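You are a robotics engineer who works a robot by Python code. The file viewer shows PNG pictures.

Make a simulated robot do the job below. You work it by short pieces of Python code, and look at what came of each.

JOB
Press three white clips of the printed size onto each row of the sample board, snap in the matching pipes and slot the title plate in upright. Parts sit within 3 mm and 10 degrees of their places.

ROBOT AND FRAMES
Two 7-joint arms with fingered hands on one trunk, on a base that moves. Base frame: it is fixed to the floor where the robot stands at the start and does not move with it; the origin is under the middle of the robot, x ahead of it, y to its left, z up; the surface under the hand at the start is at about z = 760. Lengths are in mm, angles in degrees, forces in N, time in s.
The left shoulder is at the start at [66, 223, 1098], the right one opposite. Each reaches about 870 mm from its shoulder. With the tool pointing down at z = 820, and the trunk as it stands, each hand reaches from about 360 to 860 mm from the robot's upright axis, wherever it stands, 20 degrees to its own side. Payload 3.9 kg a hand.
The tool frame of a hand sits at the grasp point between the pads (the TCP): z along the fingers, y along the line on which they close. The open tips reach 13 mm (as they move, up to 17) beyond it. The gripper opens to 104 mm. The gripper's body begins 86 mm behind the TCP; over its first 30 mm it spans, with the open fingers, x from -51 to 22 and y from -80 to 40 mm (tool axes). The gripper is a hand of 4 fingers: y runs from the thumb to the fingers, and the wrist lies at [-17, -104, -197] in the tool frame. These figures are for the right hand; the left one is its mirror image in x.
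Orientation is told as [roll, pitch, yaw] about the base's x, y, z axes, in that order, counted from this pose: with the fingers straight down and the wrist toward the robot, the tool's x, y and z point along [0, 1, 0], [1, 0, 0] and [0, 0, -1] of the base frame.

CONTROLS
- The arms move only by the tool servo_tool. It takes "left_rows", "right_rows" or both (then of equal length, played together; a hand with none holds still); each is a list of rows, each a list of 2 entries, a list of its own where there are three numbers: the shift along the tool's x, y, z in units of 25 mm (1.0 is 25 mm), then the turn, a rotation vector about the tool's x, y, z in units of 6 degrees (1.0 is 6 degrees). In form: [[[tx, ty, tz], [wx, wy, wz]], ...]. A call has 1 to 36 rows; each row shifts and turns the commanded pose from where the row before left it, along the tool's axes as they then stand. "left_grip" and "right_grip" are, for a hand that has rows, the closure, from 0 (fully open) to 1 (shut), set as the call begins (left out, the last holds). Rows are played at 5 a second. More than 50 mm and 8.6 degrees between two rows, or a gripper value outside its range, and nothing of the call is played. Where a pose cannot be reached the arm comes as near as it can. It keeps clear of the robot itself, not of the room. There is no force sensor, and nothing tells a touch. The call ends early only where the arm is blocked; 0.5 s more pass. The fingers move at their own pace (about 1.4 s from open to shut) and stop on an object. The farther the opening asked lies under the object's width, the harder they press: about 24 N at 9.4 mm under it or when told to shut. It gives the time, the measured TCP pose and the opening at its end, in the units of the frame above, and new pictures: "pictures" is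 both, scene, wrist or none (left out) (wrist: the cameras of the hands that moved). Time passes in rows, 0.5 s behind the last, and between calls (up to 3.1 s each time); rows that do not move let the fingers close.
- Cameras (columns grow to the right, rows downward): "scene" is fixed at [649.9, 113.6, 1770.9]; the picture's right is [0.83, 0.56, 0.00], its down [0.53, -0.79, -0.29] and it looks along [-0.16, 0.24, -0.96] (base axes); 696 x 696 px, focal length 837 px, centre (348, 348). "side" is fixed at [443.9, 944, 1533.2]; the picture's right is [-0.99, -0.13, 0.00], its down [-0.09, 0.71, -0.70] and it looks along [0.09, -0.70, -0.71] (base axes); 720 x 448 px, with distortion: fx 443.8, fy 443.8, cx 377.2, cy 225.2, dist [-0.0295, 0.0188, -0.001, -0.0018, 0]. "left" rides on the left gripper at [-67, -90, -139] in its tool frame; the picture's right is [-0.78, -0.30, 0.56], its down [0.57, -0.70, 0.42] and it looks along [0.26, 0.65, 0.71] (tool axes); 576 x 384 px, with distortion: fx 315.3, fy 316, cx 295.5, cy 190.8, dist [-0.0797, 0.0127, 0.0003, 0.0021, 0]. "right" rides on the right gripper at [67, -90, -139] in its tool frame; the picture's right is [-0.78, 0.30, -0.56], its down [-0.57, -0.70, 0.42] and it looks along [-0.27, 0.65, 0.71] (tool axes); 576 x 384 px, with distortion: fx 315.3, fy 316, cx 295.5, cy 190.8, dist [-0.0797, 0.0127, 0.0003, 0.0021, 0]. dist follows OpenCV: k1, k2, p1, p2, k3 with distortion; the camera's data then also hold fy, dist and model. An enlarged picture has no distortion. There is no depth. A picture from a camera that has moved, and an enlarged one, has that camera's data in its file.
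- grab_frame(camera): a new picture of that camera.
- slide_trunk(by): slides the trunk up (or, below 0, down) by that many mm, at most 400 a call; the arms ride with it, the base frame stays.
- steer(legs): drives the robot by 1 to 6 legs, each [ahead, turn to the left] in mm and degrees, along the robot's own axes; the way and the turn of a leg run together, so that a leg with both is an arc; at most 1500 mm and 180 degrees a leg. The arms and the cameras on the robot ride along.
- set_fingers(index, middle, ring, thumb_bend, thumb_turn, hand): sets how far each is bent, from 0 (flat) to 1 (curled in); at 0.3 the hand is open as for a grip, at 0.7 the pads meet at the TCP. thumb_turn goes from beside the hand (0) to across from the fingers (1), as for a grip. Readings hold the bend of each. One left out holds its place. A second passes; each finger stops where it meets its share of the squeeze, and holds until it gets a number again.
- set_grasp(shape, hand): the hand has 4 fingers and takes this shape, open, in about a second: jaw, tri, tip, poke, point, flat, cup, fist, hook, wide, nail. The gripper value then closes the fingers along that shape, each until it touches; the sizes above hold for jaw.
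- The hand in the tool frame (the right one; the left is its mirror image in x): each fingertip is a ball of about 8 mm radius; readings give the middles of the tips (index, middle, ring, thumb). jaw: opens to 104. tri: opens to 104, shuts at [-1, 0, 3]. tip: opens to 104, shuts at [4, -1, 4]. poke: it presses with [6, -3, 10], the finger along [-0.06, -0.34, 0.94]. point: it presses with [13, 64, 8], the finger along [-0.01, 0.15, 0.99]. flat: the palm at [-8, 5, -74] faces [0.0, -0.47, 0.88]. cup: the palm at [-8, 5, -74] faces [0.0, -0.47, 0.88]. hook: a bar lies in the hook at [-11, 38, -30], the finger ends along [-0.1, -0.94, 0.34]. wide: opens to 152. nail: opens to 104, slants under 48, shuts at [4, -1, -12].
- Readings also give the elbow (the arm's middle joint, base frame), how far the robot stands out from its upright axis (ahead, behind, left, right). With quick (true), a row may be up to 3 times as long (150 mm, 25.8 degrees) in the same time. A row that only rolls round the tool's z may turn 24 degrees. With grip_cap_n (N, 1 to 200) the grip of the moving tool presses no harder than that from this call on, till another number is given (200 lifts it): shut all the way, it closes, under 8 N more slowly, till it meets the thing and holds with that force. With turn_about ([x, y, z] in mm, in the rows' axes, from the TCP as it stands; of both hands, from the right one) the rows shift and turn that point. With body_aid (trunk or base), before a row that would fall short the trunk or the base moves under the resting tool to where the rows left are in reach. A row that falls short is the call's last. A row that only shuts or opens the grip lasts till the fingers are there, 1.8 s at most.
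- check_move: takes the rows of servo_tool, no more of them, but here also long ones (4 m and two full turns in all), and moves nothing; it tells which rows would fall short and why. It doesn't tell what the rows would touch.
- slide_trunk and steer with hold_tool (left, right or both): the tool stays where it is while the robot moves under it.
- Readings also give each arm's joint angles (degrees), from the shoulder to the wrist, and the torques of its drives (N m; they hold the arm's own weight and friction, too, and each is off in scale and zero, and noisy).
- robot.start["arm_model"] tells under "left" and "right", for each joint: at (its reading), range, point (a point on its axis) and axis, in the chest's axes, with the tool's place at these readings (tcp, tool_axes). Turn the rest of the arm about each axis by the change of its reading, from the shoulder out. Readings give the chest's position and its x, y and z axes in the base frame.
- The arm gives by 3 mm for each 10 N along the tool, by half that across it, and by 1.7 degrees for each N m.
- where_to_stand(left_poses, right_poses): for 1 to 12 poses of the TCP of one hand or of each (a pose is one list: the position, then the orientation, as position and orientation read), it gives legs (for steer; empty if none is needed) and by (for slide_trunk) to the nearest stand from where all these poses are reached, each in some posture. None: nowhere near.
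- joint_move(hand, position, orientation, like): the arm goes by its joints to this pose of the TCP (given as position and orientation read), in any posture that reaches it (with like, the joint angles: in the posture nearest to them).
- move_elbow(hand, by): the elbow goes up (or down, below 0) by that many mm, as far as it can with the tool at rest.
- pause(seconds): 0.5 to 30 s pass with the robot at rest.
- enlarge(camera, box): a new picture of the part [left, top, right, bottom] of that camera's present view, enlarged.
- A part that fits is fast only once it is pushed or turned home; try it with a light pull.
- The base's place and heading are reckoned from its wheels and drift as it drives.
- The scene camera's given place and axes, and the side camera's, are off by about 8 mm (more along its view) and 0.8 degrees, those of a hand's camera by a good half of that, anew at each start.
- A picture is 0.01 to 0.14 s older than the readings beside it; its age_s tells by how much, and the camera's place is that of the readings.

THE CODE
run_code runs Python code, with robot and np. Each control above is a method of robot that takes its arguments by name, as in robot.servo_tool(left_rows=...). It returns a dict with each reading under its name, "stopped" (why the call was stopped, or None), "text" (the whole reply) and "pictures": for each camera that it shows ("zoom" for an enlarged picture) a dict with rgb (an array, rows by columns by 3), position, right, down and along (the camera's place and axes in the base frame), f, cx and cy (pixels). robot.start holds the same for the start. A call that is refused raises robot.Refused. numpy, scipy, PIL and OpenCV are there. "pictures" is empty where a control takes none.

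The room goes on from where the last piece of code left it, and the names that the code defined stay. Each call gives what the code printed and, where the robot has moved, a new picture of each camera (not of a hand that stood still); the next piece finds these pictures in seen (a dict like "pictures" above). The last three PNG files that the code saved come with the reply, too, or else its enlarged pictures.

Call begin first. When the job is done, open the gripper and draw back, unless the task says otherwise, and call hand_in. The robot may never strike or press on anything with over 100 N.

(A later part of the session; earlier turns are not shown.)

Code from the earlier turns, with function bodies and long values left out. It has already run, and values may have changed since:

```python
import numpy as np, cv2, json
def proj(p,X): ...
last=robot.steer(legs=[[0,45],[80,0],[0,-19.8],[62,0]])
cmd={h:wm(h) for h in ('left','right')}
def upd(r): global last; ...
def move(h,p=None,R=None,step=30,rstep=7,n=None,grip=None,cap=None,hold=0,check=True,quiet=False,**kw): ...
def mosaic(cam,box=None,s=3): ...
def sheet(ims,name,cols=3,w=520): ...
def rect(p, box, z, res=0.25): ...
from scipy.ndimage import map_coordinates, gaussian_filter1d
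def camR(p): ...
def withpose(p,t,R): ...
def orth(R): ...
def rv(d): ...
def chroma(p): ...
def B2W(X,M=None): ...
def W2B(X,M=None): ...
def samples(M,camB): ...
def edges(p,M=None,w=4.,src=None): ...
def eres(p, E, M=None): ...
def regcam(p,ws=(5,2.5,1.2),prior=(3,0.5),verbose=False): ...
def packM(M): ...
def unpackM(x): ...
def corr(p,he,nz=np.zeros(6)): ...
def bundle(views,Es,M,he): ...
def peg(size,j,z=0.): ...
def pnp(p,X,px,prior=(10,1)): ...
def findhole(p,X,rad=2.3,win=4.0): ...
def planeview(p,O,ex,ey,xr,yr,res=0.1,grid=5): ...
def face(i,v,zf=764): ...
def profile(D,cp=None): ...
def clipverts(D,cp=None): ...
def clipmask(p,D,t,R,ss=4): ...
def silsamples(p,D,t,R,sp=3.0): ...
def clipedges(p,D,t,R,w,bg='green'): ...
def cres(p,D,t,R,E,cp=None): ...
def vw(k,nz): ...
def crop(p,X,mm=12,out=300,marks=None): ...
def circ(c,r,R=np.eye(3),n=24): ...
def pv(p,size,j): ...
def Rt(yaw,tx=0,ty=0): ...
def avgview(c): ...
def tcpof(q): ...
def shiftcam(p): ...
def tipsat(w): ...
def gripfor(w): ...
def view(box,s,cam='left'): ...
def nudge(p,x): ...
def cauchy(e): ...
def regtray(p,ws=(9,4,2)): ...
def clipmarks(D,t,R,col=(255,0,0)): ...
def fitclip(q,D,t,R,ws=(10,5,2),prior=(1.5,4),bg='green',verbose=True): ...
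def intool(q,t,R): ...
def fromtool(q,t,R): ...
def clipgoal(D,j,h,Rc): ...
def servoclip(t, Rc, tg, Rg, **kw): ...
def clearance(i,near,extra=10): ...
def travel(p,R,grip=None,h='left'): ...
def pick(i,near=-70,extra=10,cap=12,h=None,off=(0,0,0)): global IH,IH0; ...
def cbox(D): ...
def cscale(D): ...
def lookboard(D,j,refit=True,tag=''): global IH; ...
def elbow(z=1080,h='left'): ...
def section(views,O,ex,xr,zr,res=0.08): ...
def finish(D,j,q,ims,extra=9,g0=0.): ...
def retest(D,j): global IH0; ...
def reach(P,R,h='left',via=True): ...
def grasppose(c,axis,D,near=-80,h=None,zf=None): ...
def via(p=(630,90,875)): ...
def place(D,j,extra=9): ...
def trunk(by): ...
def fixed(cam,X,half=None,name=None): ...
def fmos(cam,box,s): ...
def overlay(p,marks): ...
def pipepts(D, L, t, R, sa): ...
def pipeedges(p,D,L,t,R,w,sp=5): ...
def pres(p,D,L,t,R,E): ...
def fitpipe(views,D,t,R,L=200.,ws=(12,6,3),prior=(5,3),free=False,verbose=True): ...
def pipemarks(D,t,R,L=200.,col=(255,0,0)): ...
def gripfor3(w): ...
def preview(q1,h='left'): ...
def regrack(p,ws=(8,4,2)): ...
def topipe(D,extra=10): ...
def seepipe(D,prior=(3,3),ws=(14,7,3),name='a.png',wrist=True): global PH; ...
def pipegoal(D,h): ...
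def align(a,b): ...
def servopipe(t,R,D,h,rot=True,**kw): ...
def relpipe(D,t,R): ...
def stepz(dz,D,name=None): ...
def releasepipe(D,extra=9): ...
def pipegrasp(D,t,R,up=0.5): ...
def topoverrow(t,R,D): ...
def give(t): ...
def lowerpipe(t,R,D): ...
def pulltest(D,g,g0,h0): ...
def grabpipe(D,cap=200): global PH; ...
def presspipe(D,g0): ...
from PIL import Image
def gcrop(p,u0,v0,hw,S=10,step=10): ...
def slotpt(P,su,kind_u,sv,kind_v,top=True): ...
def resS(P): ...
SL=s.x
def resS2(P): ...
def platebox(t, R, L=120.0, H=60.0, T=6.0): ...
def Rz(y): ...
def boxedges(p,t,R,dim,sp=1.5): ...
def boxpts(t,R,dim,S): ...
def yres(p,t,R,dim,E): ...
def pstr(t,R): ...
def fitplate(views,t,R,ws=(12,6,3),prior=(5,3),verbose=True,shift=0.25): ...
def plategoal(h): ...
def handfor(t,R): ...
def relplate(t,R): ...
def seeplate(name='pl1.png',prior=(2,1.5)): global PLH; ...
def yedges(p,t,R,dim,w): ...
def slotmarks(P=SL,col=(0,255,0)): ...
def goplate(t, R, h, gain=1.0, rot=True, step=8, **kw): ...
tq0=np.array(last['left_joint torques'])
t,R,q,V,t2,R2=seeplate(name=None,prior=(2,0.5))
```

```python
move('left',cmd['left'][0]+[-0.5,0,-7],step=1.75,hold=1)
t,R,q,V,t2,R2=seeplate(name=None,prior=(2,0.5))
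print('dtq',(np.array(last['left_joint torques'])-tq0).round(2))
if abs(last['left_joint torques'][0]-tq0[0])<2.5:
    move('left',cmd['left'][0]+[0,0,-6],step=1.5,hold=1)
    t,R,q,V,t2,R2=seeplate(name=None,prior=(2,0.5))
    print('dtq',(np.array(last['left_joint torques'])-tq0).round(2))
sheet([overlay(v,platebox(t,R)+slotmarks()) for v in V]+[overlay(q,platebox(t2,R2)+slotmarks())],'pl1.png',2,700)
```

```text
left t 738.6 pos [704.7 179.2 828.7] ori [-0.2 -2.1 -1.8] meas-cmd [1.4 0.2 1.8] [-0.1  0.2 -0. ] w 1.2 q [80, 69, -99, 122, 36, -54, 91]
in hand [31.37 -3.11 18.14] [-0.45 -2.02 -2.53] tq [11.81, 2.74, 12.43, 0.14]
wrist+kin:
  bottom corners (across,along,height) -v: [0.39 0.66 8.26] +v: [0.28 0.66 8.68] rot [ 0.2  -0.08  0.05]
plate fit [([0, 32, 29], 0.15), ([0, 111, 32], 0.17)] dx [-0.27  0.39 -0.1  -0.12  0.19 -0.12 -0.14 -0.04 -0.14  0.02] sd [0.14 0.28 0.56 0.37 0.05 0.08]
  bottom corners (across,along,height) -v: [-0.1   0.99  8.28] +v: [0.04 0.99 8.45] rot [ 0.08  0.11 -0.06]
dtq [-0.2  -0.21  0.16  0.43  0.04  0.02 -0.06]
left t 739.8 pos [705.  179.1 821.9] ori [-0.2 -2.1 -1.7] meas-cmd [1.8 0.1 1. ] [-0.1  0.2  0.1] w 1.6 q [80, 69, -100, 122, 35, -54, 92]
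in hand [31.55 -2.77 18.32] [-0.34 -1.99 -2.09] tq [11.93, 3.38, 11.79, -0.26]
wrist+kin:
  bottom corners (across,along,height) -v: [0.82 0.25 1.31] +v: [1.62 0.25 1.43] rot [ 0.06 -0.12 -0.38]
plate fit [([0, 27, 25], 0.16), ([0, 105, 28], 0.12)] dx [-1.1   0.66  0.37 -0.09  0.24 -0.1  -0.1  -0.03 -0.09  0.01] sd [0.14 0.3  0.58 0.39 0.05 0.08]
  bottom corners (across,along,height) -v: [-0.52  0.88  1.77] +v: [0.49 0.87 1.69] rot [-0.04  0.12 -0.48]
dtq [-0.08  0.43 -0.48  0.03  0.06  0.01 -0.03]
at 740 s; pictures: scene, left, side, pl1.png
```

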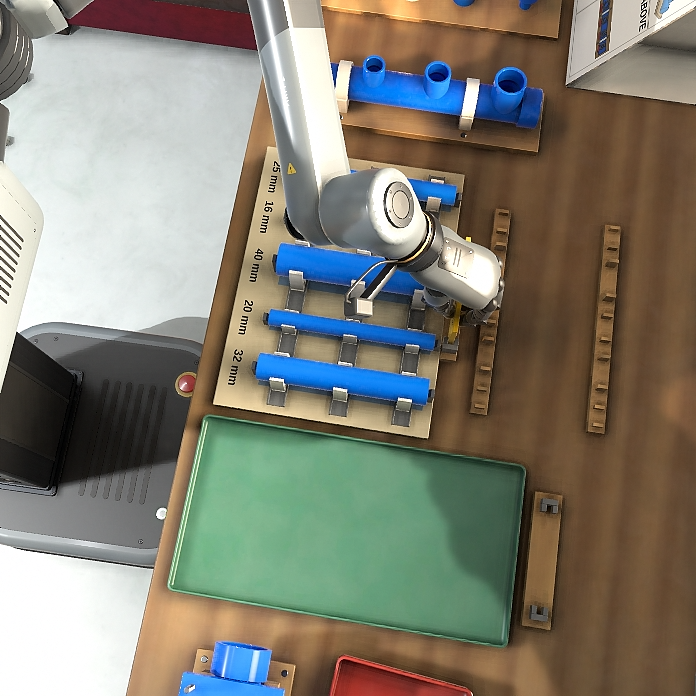

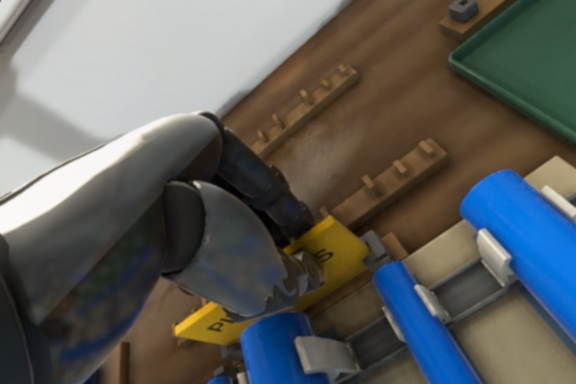

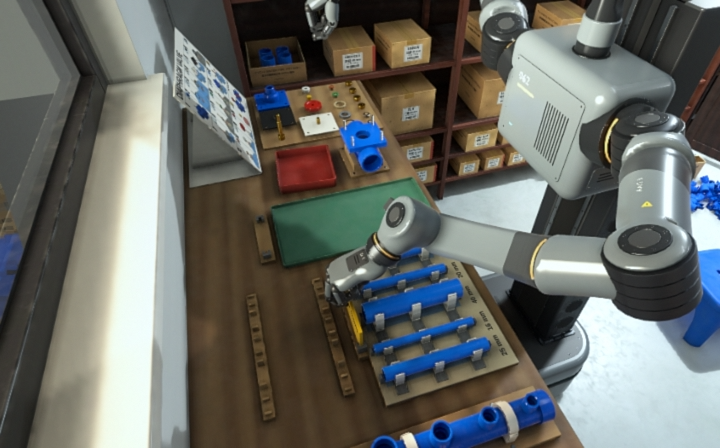

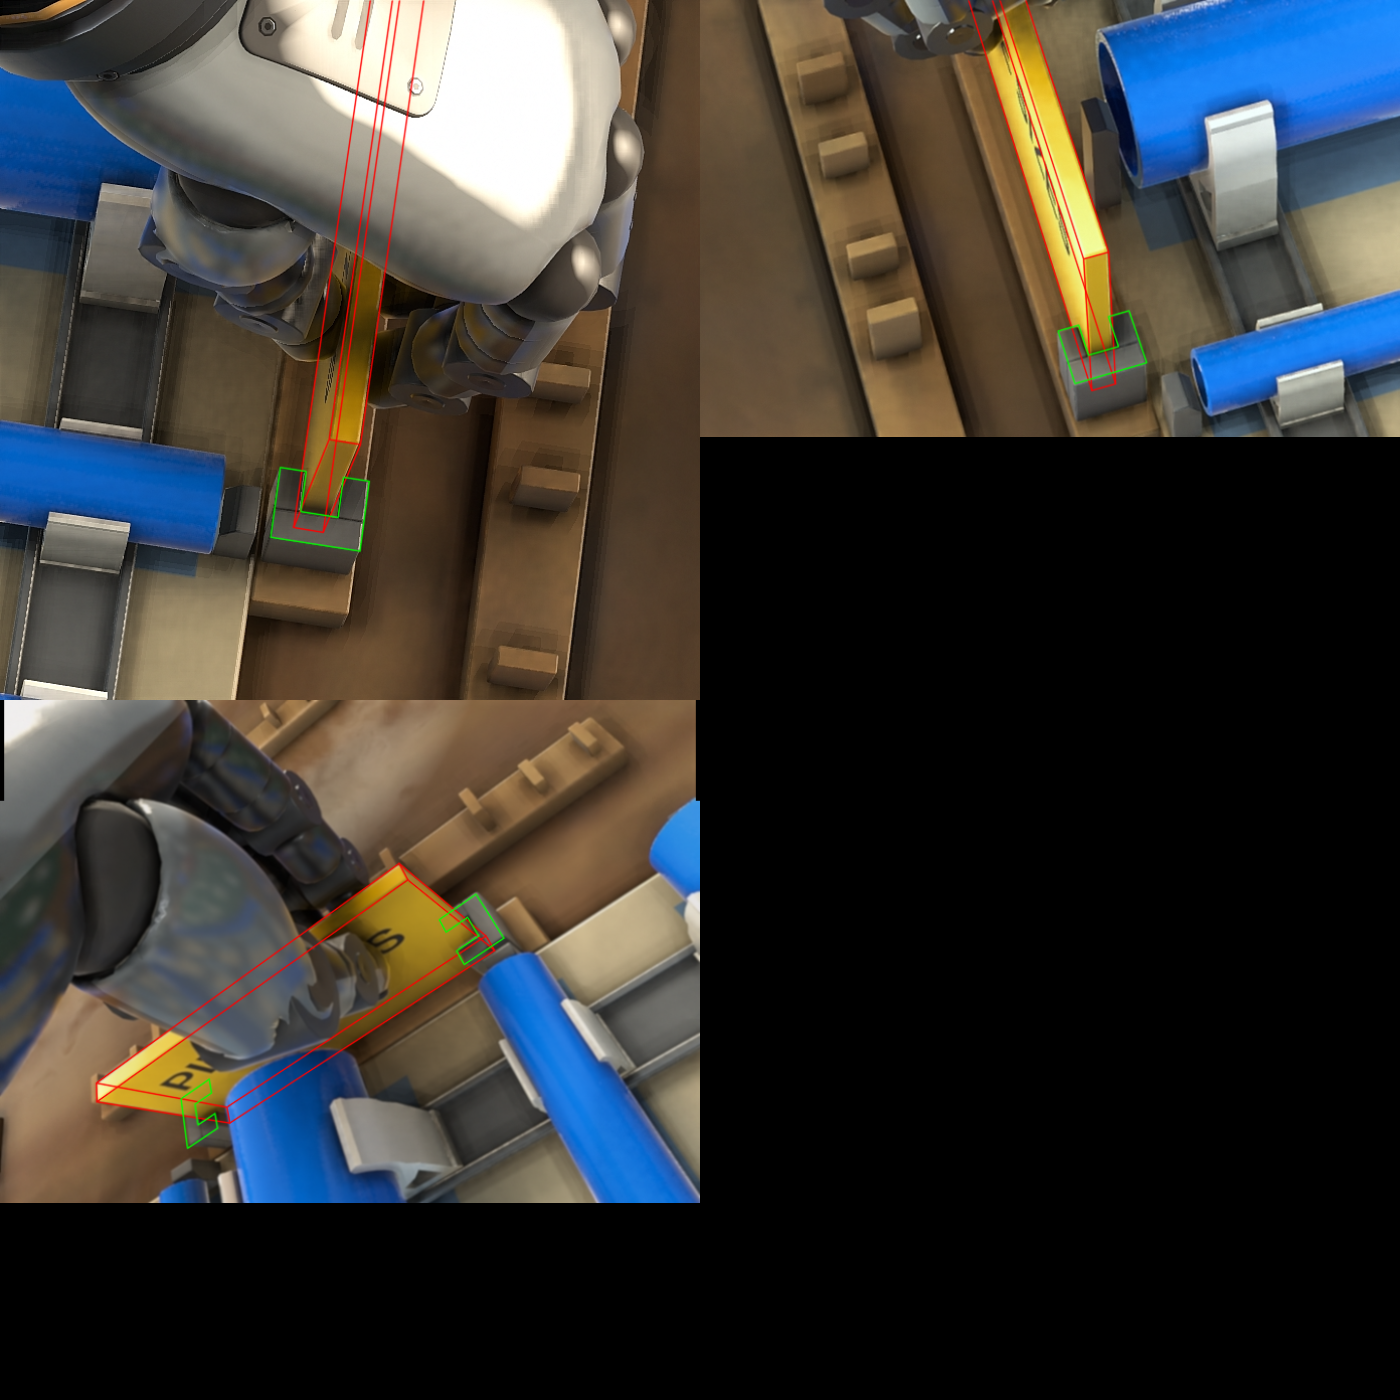

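```python
pz=cmd['left'][0].copy()
for dz in (-4,-7):
    move('left',pz+[0,-0.3,dz],step=1.5,hold=2)
    t,R,q,V,t2,R2=seeplate(name=None,prior=(2,0.5))
    print('dtq',(np.array(last['left_joint torques'])-tq0).round(2),last['left_fingertips'])
    if abs(last['left_joint torques'][0]-tq0[0])>7: break
sheet([overlay(v,platebox(t,R)+slotmarks()) for v in V]+[overlay(q,platebox(t2,R2)+slotmarks())],'pl1.png',2,700)
```

```text
left t 740.9 pos [704.  178.8 819.8] ori [-0.3 -2.2 -1.8] meas-cmd [0.8 0.1 2.9] [-0.2  0.1 -0. ] w 1.4 q [79, 68, -100, 122, 35, -54, 92]
in hand [31.58 -2.81 17.95] [-0.52 -1.52 -2.37] tq [10.98, 3.4, 10.34, 0.65]
wrist+kin:
  bottom corners (across,along,height) -v: [ 0.12  0.3  -1.24] +v: [ 0.33  0.3  -0.96] rot [ 0.13 -0.67 -0.1 ]
plate fit [([0, 24, 24], 0.17), ([0, 103, 27], 0.12)] dx [-0.23  0.23  0.76 -0.09  0.34 -0.12 -0.1  -0.04 -0.11  0.01] sd [0.15 0.31 0.58 0.39 0.06 0.08]
  bottom corners (across,along,height) -v: [-0.44  0.48 -0.4 ] +v: [ 0.04  0.48 -0.31] rot [ 0.04 -0.33 -0.23]
dtq [-1.03  0.45 -1.93  0.94  0.8   0.02 -0.2 ] [[-6.8, 7.2, 4.8], [10.8, 7.6, 2.7], [30.4, -3.3, -64.6], [-0.7, -9.3, 2.5]]
left t 741.8 pos [704.5 178.6 819.5] ori [-0.3 -2.4 -1.8] meas-cmd [ 1.3 -0.1  5.6] [-0.2 -0.1 -0. ] w 1.5 q [79, 68, -100, 122, 34, -54, 92]
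in hand [31.66 -2.99 17.61] [-0.51 -2.12 -2.32] tq [9.15, 2.65, 8.09, 0.94]
wrist+kin:
  bottom corners (across,along,height) -v: [-0.06 -0.05 -0.33] +v: [ 0.24 -0.05  0.07] rot [ 0.19 -0.31 -0.14]
plate fit [([0, 22, 25], 0.12), ([0, 103, 27], 0.1)] dx [-0.03  0.65 -0.17 -0.09  0.38 -0.13 -0.09 -0.04 -0.1   0.01] sd [0.15 0.31 0.57 0.39 0.07 0.08]
  bottom corners (across,along,height) -v: [-0.42  0.56 -0.41] +v: [ 0.15  0.56 -0.19] rot [ 0.1   0.06 -0.27]
dtq [-2.86 -0.3  -4.18  1.23  1.44  0.05 -0.22] [[-6.8, 7.2, 4.8], [11.0, 5.6, 2.6], [30.4, -3.3, -64.6], [-0.7, -9.3, 2.5]]
at 742 s; pictures: scene, side, pl1.png
```

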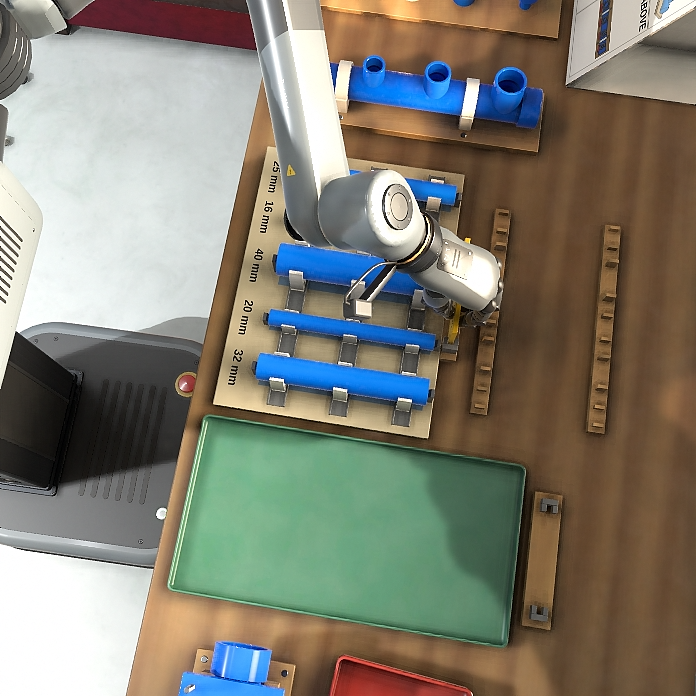

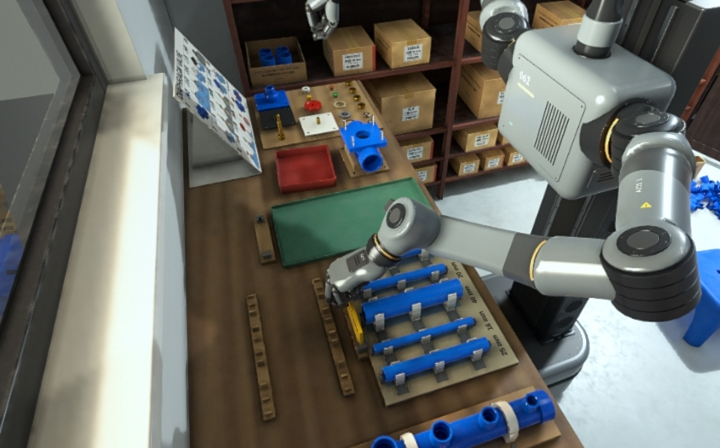

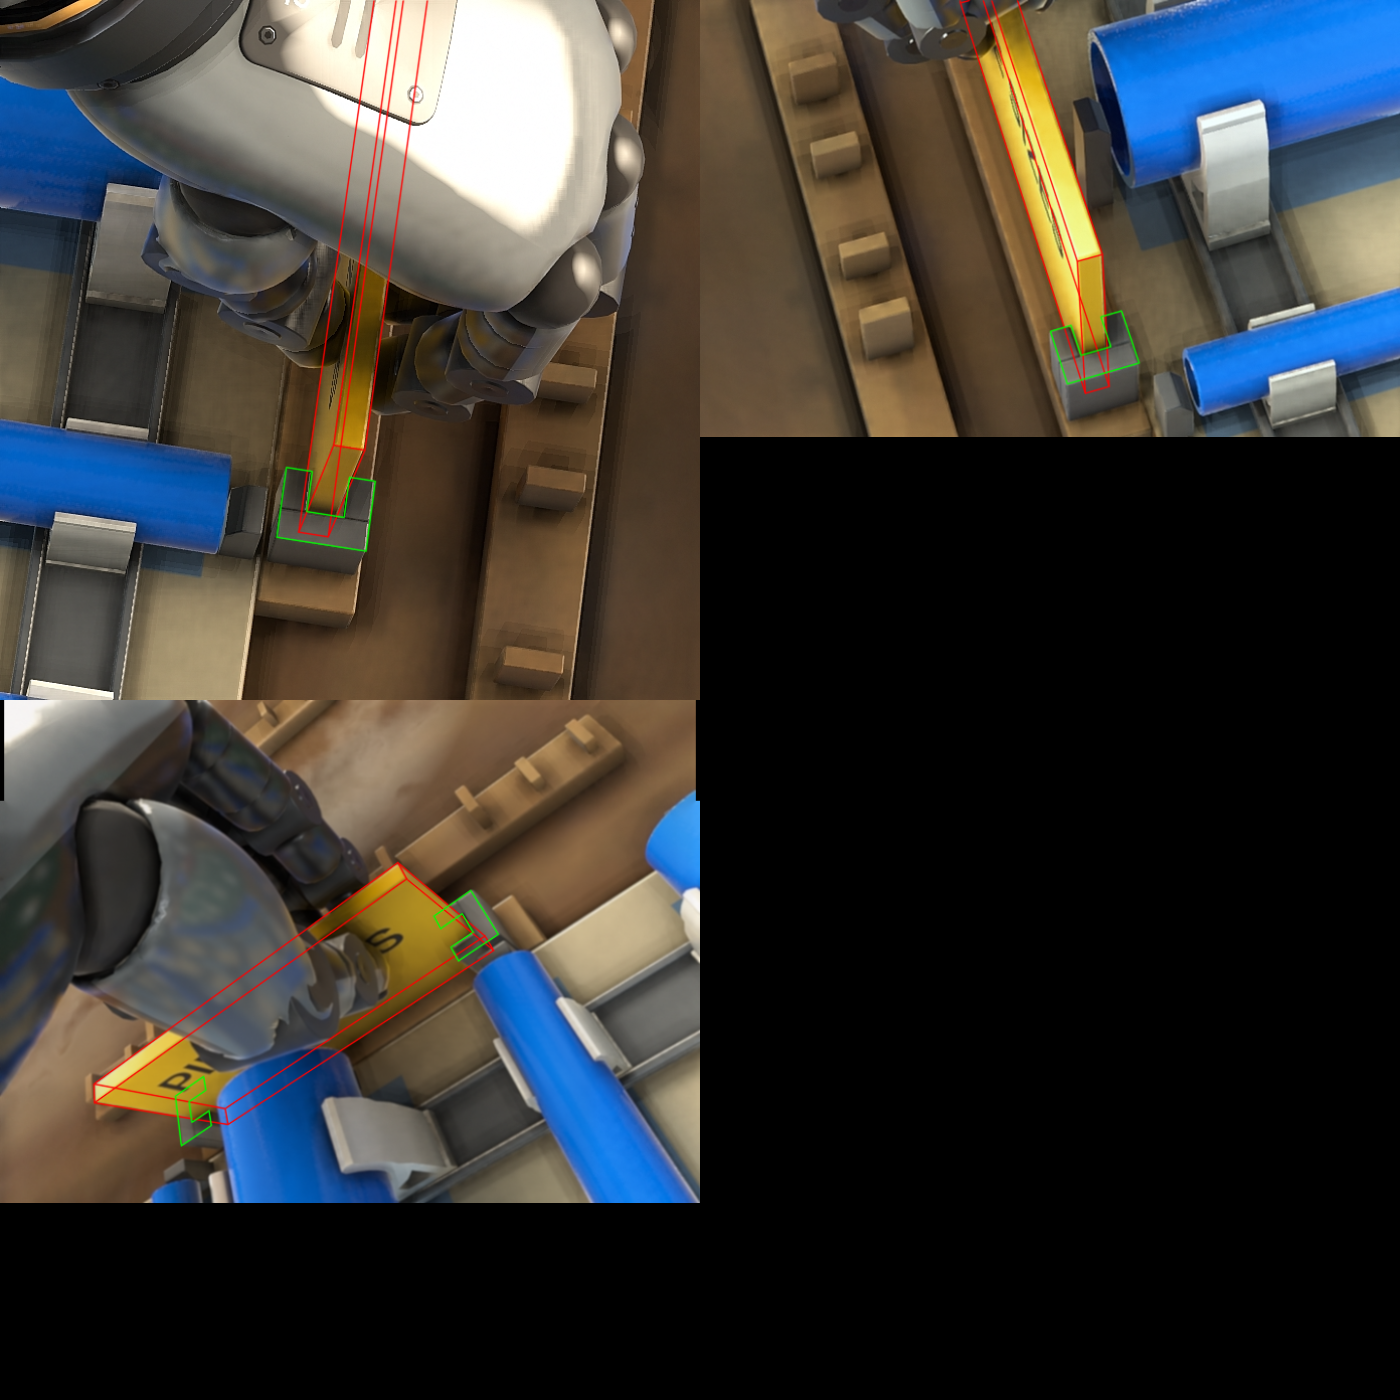

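```python
for dz in (-2,0.5):
    move('left',pz+[0,-0.3,dz],step=1.5,hold=2)
    t,R,q,V,t2,R2=seeplate(name=None,prior=(2,0.5))
    print('dtq',(np.array(last['left_joint torques'])-tq0).round(2))
sheet([overlay(v,platebox(t,R)+slotmarks()) for v in V],'pl1.png',2,700)
```

```text
left t 743.1 pos [704.2 178.6 819.9] ori [-0.3 -2.1 -1.7] meas-cmd [ 0.9 -0.1  1. ] [-0.2  0.2  0.1] w 1.5 q [79, 68, -99, 122, 35, -54, 92]
in hand [31.61 -2.91 17.93] [-0.52 -1.58 -2.38] tq [11.34, 2.39, 11.45, 0.63]
wrist+kin:
  bottom corners (across,along,height) -v: [ 0.   -0.54 -0.67] +v: [ 0.13 -0.54 -0.36] rot [ 0.15 -0.53 -0.06]
plate fit [([0, 28, 24], 0.13), ([0, 103, 27], 0.09)] dx [-0.16  0.9   0.2  -0.1   0.27 -0.15 -0.1  -0.04 -0.1   0.01] sd [0.15 0.3  0.57 0.39 0.06 0.08]
  bottom corners (across,along,height) -v: [-0.46  0.31 -0.37] +v: [-0.01  0.31 -0.26] rot [ 0.05 -0.26 -0.22]
dtq [-0.67 -0.56 -0.82  0.92  0.4   0.09 -0.18]
left t 744.0 pos [705.5 179.1 823.4] ori [-0.3 -2.1 -1.7] meas-cmd [2.2 0.4 2. ] [-0.2  0.2  0.1] w 1.4 q [79, 69, -99, 122, 35, -54, 92]
in hand [31.57 -2.89 18.  ] [-0.49 -1.81 -2.13] tq [12.22, 3.66, 12.27, 0.14]
wrist+kin:
  bottom corners (across,along,height) -v: [0.22 0.08 2.46] +v: [0.85 0.08 2.83] rot [ 0.17 -0.27 -0.3 ]
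plate fit [([0, 29, 26], 0.16), ([0, 108, 29], 0.15)] dx [-0.49  0.12 -0.09 -0.06  0.19 -0.11 -0.14 -0.04 -0.14  0.02] sd [0.14 0.29 0.58 0.38 0.05 0.07]
  bottom corners (across,along,height) -v: [-0.48  0.17  2.43] +v: [0.38 0.17 2.67] rot [ 0.11 -0.08 -0.41]
dtq [ 0.21  0.71  0.    0.43  0.13 -0.03 -0.14]
at 744 s; pictures: scene, left, side, pl1.png
```

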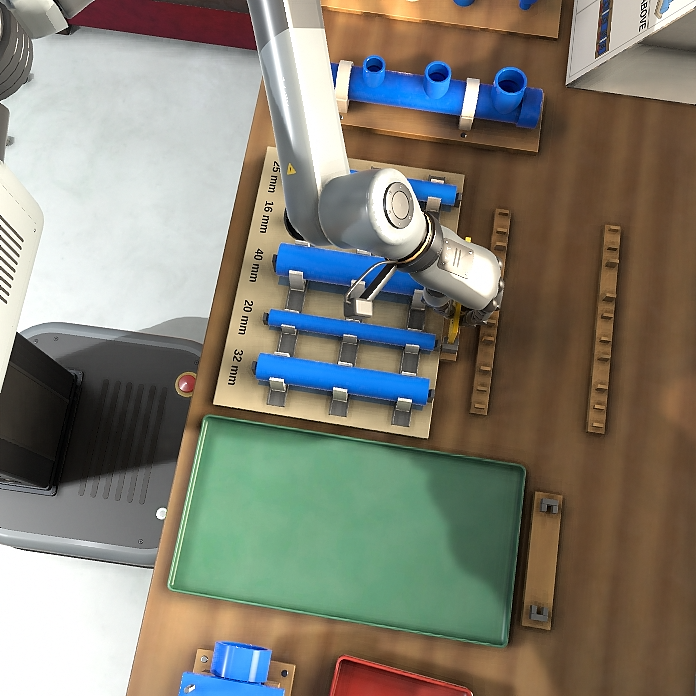

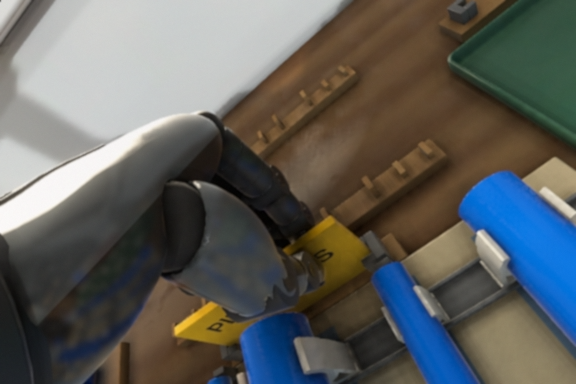

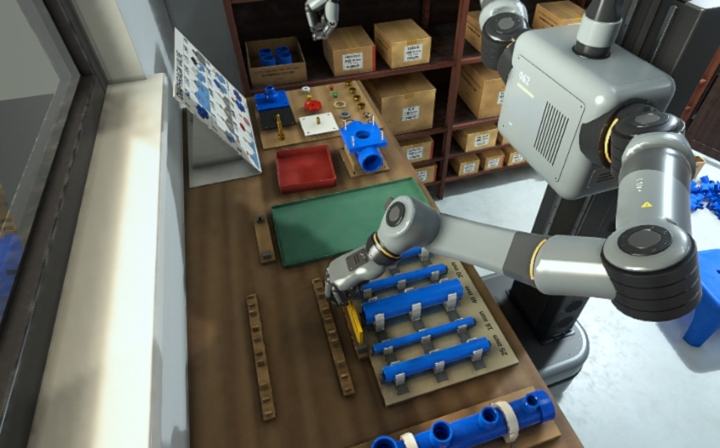

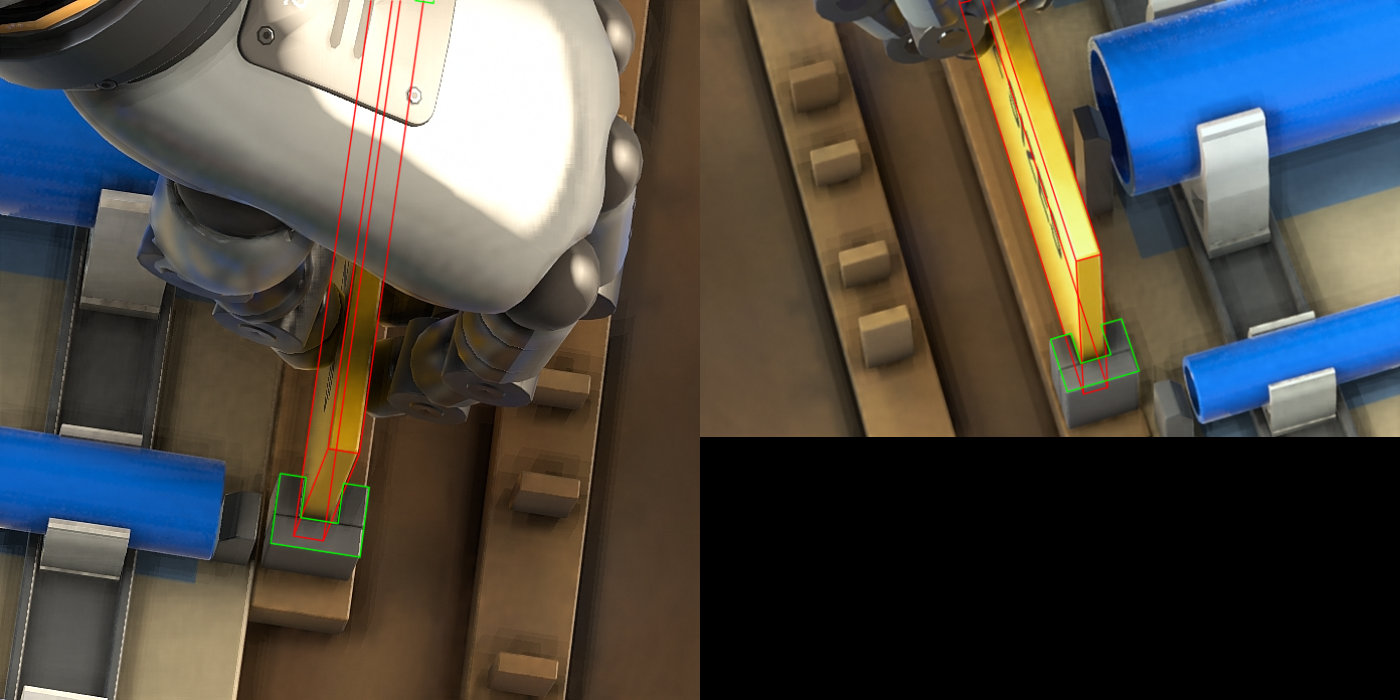

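```python
for dz in (-7,-10.5,-2,0.5):
    move('left',pz+[0,-0.3,dz],step=2,hold=2)
    t,R,q,V,t2,R2=seeplate(name=None,prior=(2,0.5))
    print('dtq',(np.array(last['left_joint torques'])-tq0).round(2))
sheet([overlay(v,platebox(t,R)+slotmarks()) for v in V],'pl1.png',2,700)
```

```text
left t 745.3 pos [704.6 178.7 819.3] ori [-0.2 -2.5 -1.8] meas-cmd [ 1.4 -0.   5.4] [-0.1 -0.2 -0. ] w 1.5 q [79, 68, -99, 122, 34, -54, 92]
in hand [31.66 -2.96 17.53] [-0.5  -2.07 -2.39] tq [8.34, 1.98, 7.32, 0.84]
wrist+kin:
  bottom corners (across,along,height) -v: [-0.12  0.11 -1.11] +v: [-0.12  0.1  -0.75] rot [ 0.17 -0.41 -0.  ]
plate fit [([0, 23, 24], 0.15), ([0, 103, 27], 0.08)] dx [ 0.03  0.56  0.57 -0.11  0.28 -0.18 -0.09 -0.04 -0.1   0.01] sd [0.15 0.31 0.57 0.39 0.06 0.08]
  bottom corners (across,along,height) -v: [-0.43  0.61 -0.43] +v: [-0.04  0.61 -0.3 ] rot [ 0.07 -0.13 -0.18]
dtq [-3.67 -0.97 -4.95  1.13  1.55  0.17 -0.18]
left t 746.2 pos [704.8 178.6 818.9] ori [-0.4 -2.7 -1.8] meas-cmd [ 1.6 -0.1  8.5] [-0.3 -0.4 -0. ] w 1.7 q [78, 68, -99, 122, 34, -54, 92]
in hand [31.71 -3.03 17.25] [-0.5  -2.36 -2.42] tq [6.24, 0.71, 4.79, 1.1]
wrist+kin:
  bottom corners (across,along,height) -v: [ 0.25  0.3  -0.7 ] +v: [ 0.34  0.3  -0.47] rot [ 0.11 -0.34 -0.04]
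plate fit [([0, 22, 24], 0.16), ([0, 102, 27], 0.1)] dx [-0.36  0.3   0.28 -0.15  0.28 -0.14 -0.1  -0.04 -0.11  0.  ] sd [0.15 0.31 0.57 0.39 0.06 0.08]
  bottom corners (across,along,height) -v: [-0.41  0.52 -0.27] +v: [-0.02  0.52 -0.35] rot [-0.04 -0.06 -0.18]
dtq [-5.77 -2.24 -7.48  1.39  2.34  0.24 -0.14]
left t 747.7 pos [703.5 179.3 820.4] ori [-0.3 -2.1 -1.7] meas-cmd [0.3 0.6 1.5] [-0.2  0.2  0.1] w 1.4 q [79, 68, -99, 122, 35, -54, 92]
in hand [31.52 -2.9  18.05] [-0.38 -1.62 -2.37] tq [11.74, 3.34, 12.37, 0.38]
wrist+kin:
  bottom corners (across,along,height) -v: [-0.32  0.99 -0.1 ] +v: [-0.26  0.99  0.05] rot [ 0.07 -0.49 -0.03]
plate fit [([0, 24, 24], 0.2), ([0, 103, 27], 0.09)] dx [ 0.23 -0.44  0.14 -0.09  0.32 -0.21 -0.1  -0.04 -0.12  0.01] sd [0.15 0.31 0.57 0.39 0.06 0.08]
  bottom corners (across,along,height) -v: [-0.48  0.51  0.14] +v: [0.02 0.5  0.1 ] rot [-0.02 -0.18 -0.23]
dtq [-0.27  0.39  0.1   0.67  0.13  0.02 -0.06]
left t 748.6 pos [704.7 177.4 822.2] ori [-0.3 -2.1 -1.7] meas-cmd [ 1.5 -1.3  0.8] [-0.2  0.2  0.1] w 1.4 q [79, 69, -99, 122, 35, -54, 91]
in hand [31.49 -2.83 18.25] [-0.14 -2.01 -2.08] tq [12.3, 3.99, 12.35, 0.59]
wrist+kin:
  bottom corners (across,along,height) -v: [-0.35 -1.09  1.63] +v: [ 0.41 -1.09  1.27] rot [-0.17 -0.13 -0.36]
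plate fit [([0, 23, 26], 0.2), ([0, 104, 28], 0.11)] dx [ 0.11  1.38  0.16 -0.11  0.25 -0.14 -0.11 -0.04 -0.12  0.02] sd [0.15 0.31 0.58 0.39 0.06 0.08]
  bottom corners (across,along,height) -v: [-0.51  0.23  1.9 ] +v: [0.54 0.23 1.31] rot [-0.28  0.12 -0.5 ]
dtq [ 0.29  1.04  0.08  0.88  0.24 -0.03 -0.13]
at 749 s; pictures: scene, side, pl1.png
```

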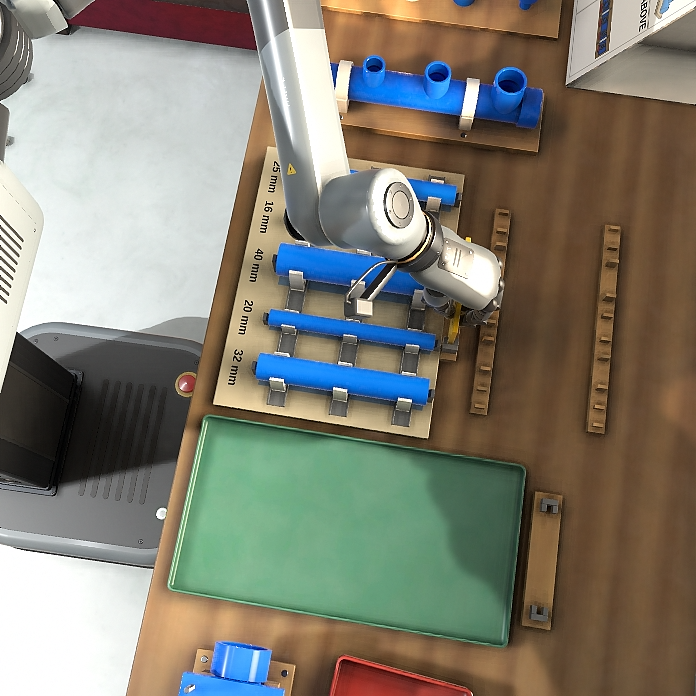

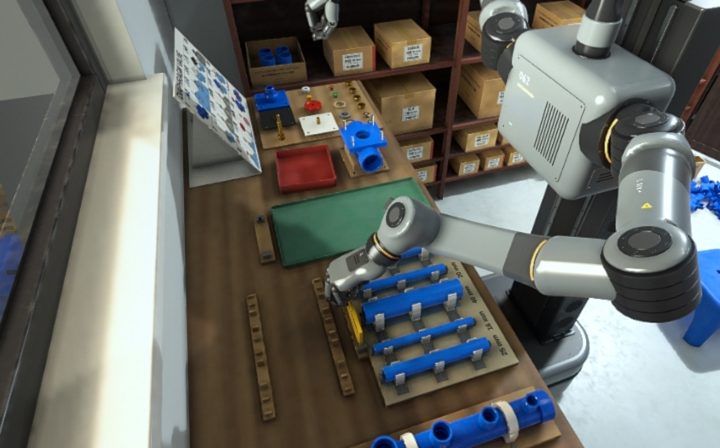

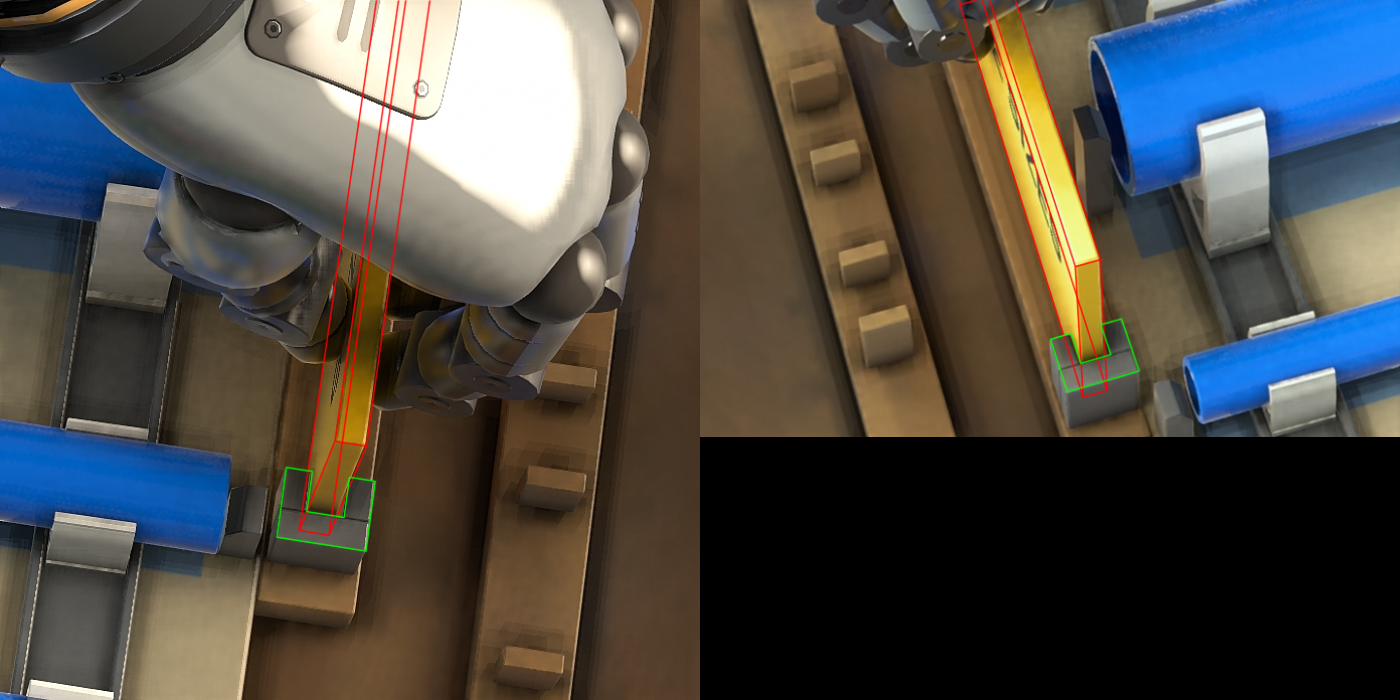

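```python
move('left',pz+[0,-0.3,-3.2],step=1.5,hold=2)
print('dtq',(np.array(last['left_joint torques'])-tq0).round(2))
move('left',grip=gripfor3(18),hold=4)
print(last['left_fingertips'],(np.array(last['left_joint torques'])-tq0).round(2))
move('left',cmd['left'][0]+[0,0,32],step=6)
move('left',cmd['left'][0]+[0,0,70],step=20)
V=[fixed('scene',[703,190,800],half=58),fixed('side',[703,220,795],half=45)]
t,R=fitplate(V,*plategoal(0),ws=(12,6,3),prior=(2,1.5),shift=0.2);relplate(t,R)
sheet([overlay(v,platebox(t,R)+slotmarks()) for v in V],'pl1.png',2,700)
```

```text
left t 749.7 pos [704.8 178.8 819.8] ori [-0.3 -2.1 -1.7] meas-cmd [1.6 0.1 2.1] [-0.2  0.2  0.1] w 1.4 q [79, 68, -99, 122, 35, -54, 92]
dtq [ 0.2   0.25 -0.61  0.37  0.35 -0.02 -0.17]
left t 751.7 pos [704.7 178.9 819.6] ori [-0.3 -2.1 -1.8] meas-cmd [1.5 0.2 1.9] [-0.2  0.2 -0. ] w 21.0 q [79, 68, -99, 122, 35, -54, 92]
[[-8.0, 17.0, 3.2], [11.4, 17.3, 3.2], [30.4, -7.4, -53.2], [-0.1, -18.3, 1.7]] [-0.02  0.63 -0.34  0.67  0.19  0.   -0.12]
left t 753.3 pos [704.7 180.3 851.5] ori [-0.3 -2.1 -1.8] meas-cmd [1.5 1.6 1.8] [-0.2  0.2 -0. ] w 21.0 q [82, 71, -98, 124, 40, -56, 89]
left t 754.7 pos [704.2 180.3 920.8] ori [-0.3 -2.1 -1.8] meas-cmd [1.  1.6 1.1] [-0.2  0.2 -0. ] w 21.0 q [89, 75, -93, 127, 52, -59, 83]
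plate fit [([0, 77, 25], 0.09), ([0, 128, 42], 0.11)] dx [-0.47  0.87 -0.2  -0.15  0.01 -0.03 -0.08 -0.02 -0.08  0.01] sd [0.14 0.27 0.51 0.41 0.05 0.04]
  bottom corners (across,along,height) -v: [-0.5   0.79 -0.04] +v: [-0.45  0.79 -0.35] rot [-0.15  0.01 -0.03]
at 755 s; pictures: scene, left, side, pl1.png
```

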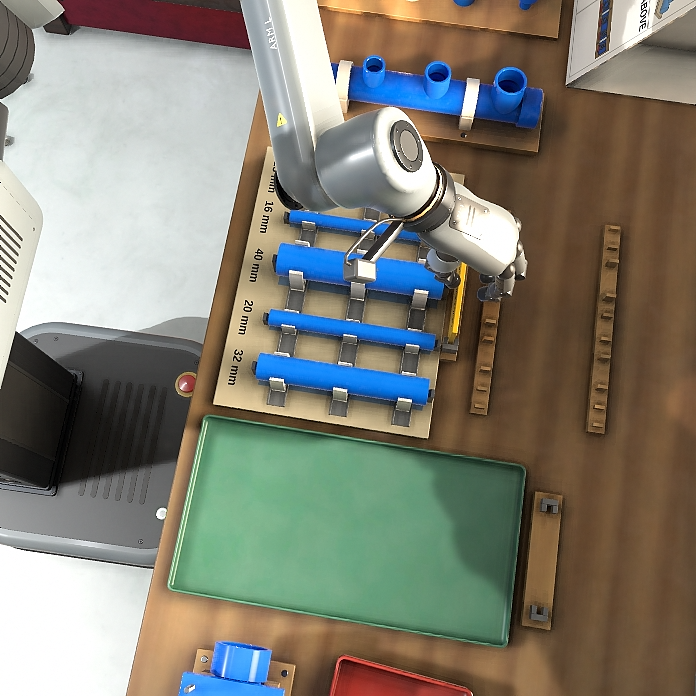

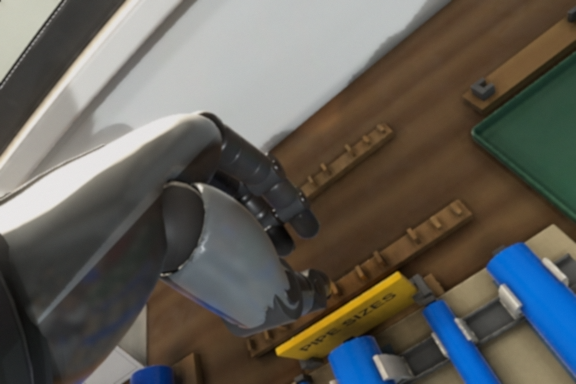

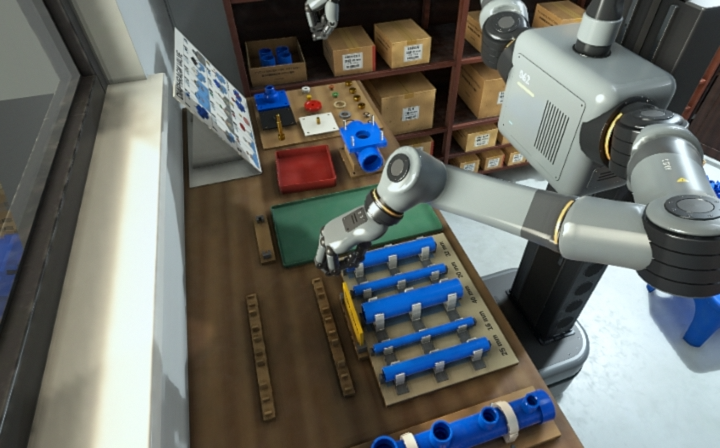

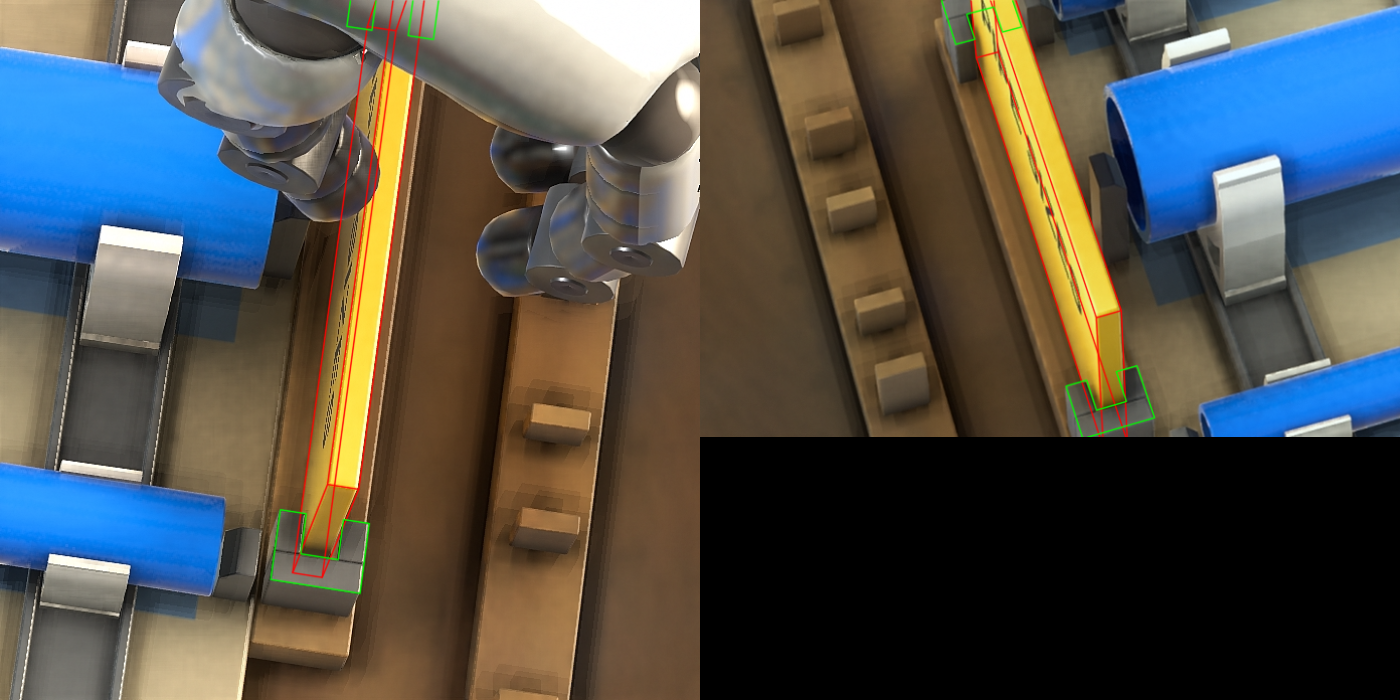

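```python
move('left',[700,200,985],-10)
elbow(1080)
move('left',[680,280,1000],-60)
move('left',[560,450,1040],-80,grip=0.0)
upd(robot.pause(seconds=3))
scm=fmos('scene',[210,130,660,450],4); sdm=fmos('side',[220,230,530,430],5)
for D in (25,16,40,20,32):
    _,_,t,R=fitpipe([scm,sdm],D-0.2,*pipegoal(D,0),199.6,verbose=False); print(D,end=''); relpipe(D,t,R)
V=[fixed('scene',[703,210,800],half=70),fixed('side',[703,210,795],half=60)]
t,R=fitplate(V,*plategoal(0),ws=(12,6,3),prior=(2,1.5),shift=0.2);relplate(t,R)
b=fixed('scene',[590,210,790],half=160); b2=fixed('side',[590,210,790],half=115)
Image.fromarray(b['rgb']).resize((1044,1044),Image.LANCZOS).save('fin1.png')
Image.fromarray(b2['rgb']).resize((1296,810),Image.LANCZOS).save('fin2.png')
now=robot.grab_frame(camera='scene')['pictures']['scene']['rgb']
sheet([robot.start['pictures']['scene']['rgb'],now],'fin3.png',2,696)
```

```text
left t 756.5 pos [701.9 202.7 985.2] ori [  0.    0.1 -10.1] meas-cmd [1.9 2.7 0.2] [ 0.   0.1 -0.1] w 21.0 q [96, 82, -89, 127, 71, -57, 63]
left t 758.1 pos [701.6 202.3 985.6] ori [ -0.1   0.  -10.1] meas-cmd [1.6 2.3 0.6] [-0.1  0.  -0.1] w 21.0 q [54, 67, -42, 125, 60, -80, 53]
elbow [136.1, 608.7, 1081.1]
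left t 760.2 pos [ 682.3  280.1 1000.4] ori [ -0.2  -0.4 -60.3] meas-cmd [2.3 0.1 0.4] [-0.4 -0.  -0.3] w 21.0 q [46, 75, -24, 110, 104, -76, -20]
left t 762.4 pos [ 564.4  450.8 1040.3] ori [ -0.1  -0.2 -80.1] meas-cmd [4.4 0.8 0.3] [-0.2  0.1 -0.1] w 103.8 q [6, 99, 15, 99, 137, -93, -62]
25  rel: axial 0.06 side [ 0.11 -0.07 -0.24] height [0.26 0.37 0.48]
16  rel: axial 0.03 side [0.06 0.05 0.04] height [0.08 0.37 0.66]
40  rel: axial 0.08 side [-0.18  0.01  0.2 ] height [0.25 0.54 0.82]
20  rel: axial 0.04 side [0.03 0.02 0.  ] height [0.01 0.27 0.53]
32  rel: axial 0.08 side [-0.29 -0.07  0.14] height [0.17 0.33 0.49]
plate fit [([6, 74, 57], 0.21), ([6, 150, 65], 0.11)] dx [-0.47  0.76 -0.23 -0.29 -0.01  0.   -0.06 -0.03 -0.08 -0.  ] sd [0.14 0.18 0.3  0.39 0.06 0.03]
  bottom corners (across,along,height) -v: [-0.46  0.61  0.07] +v: [-0.47  0.61 -0.53] rot [-0.29 -0.01  0.  ]
at 765 s; pictures: scene, left, side, fin1.png, fin2.png, fin3.png
```

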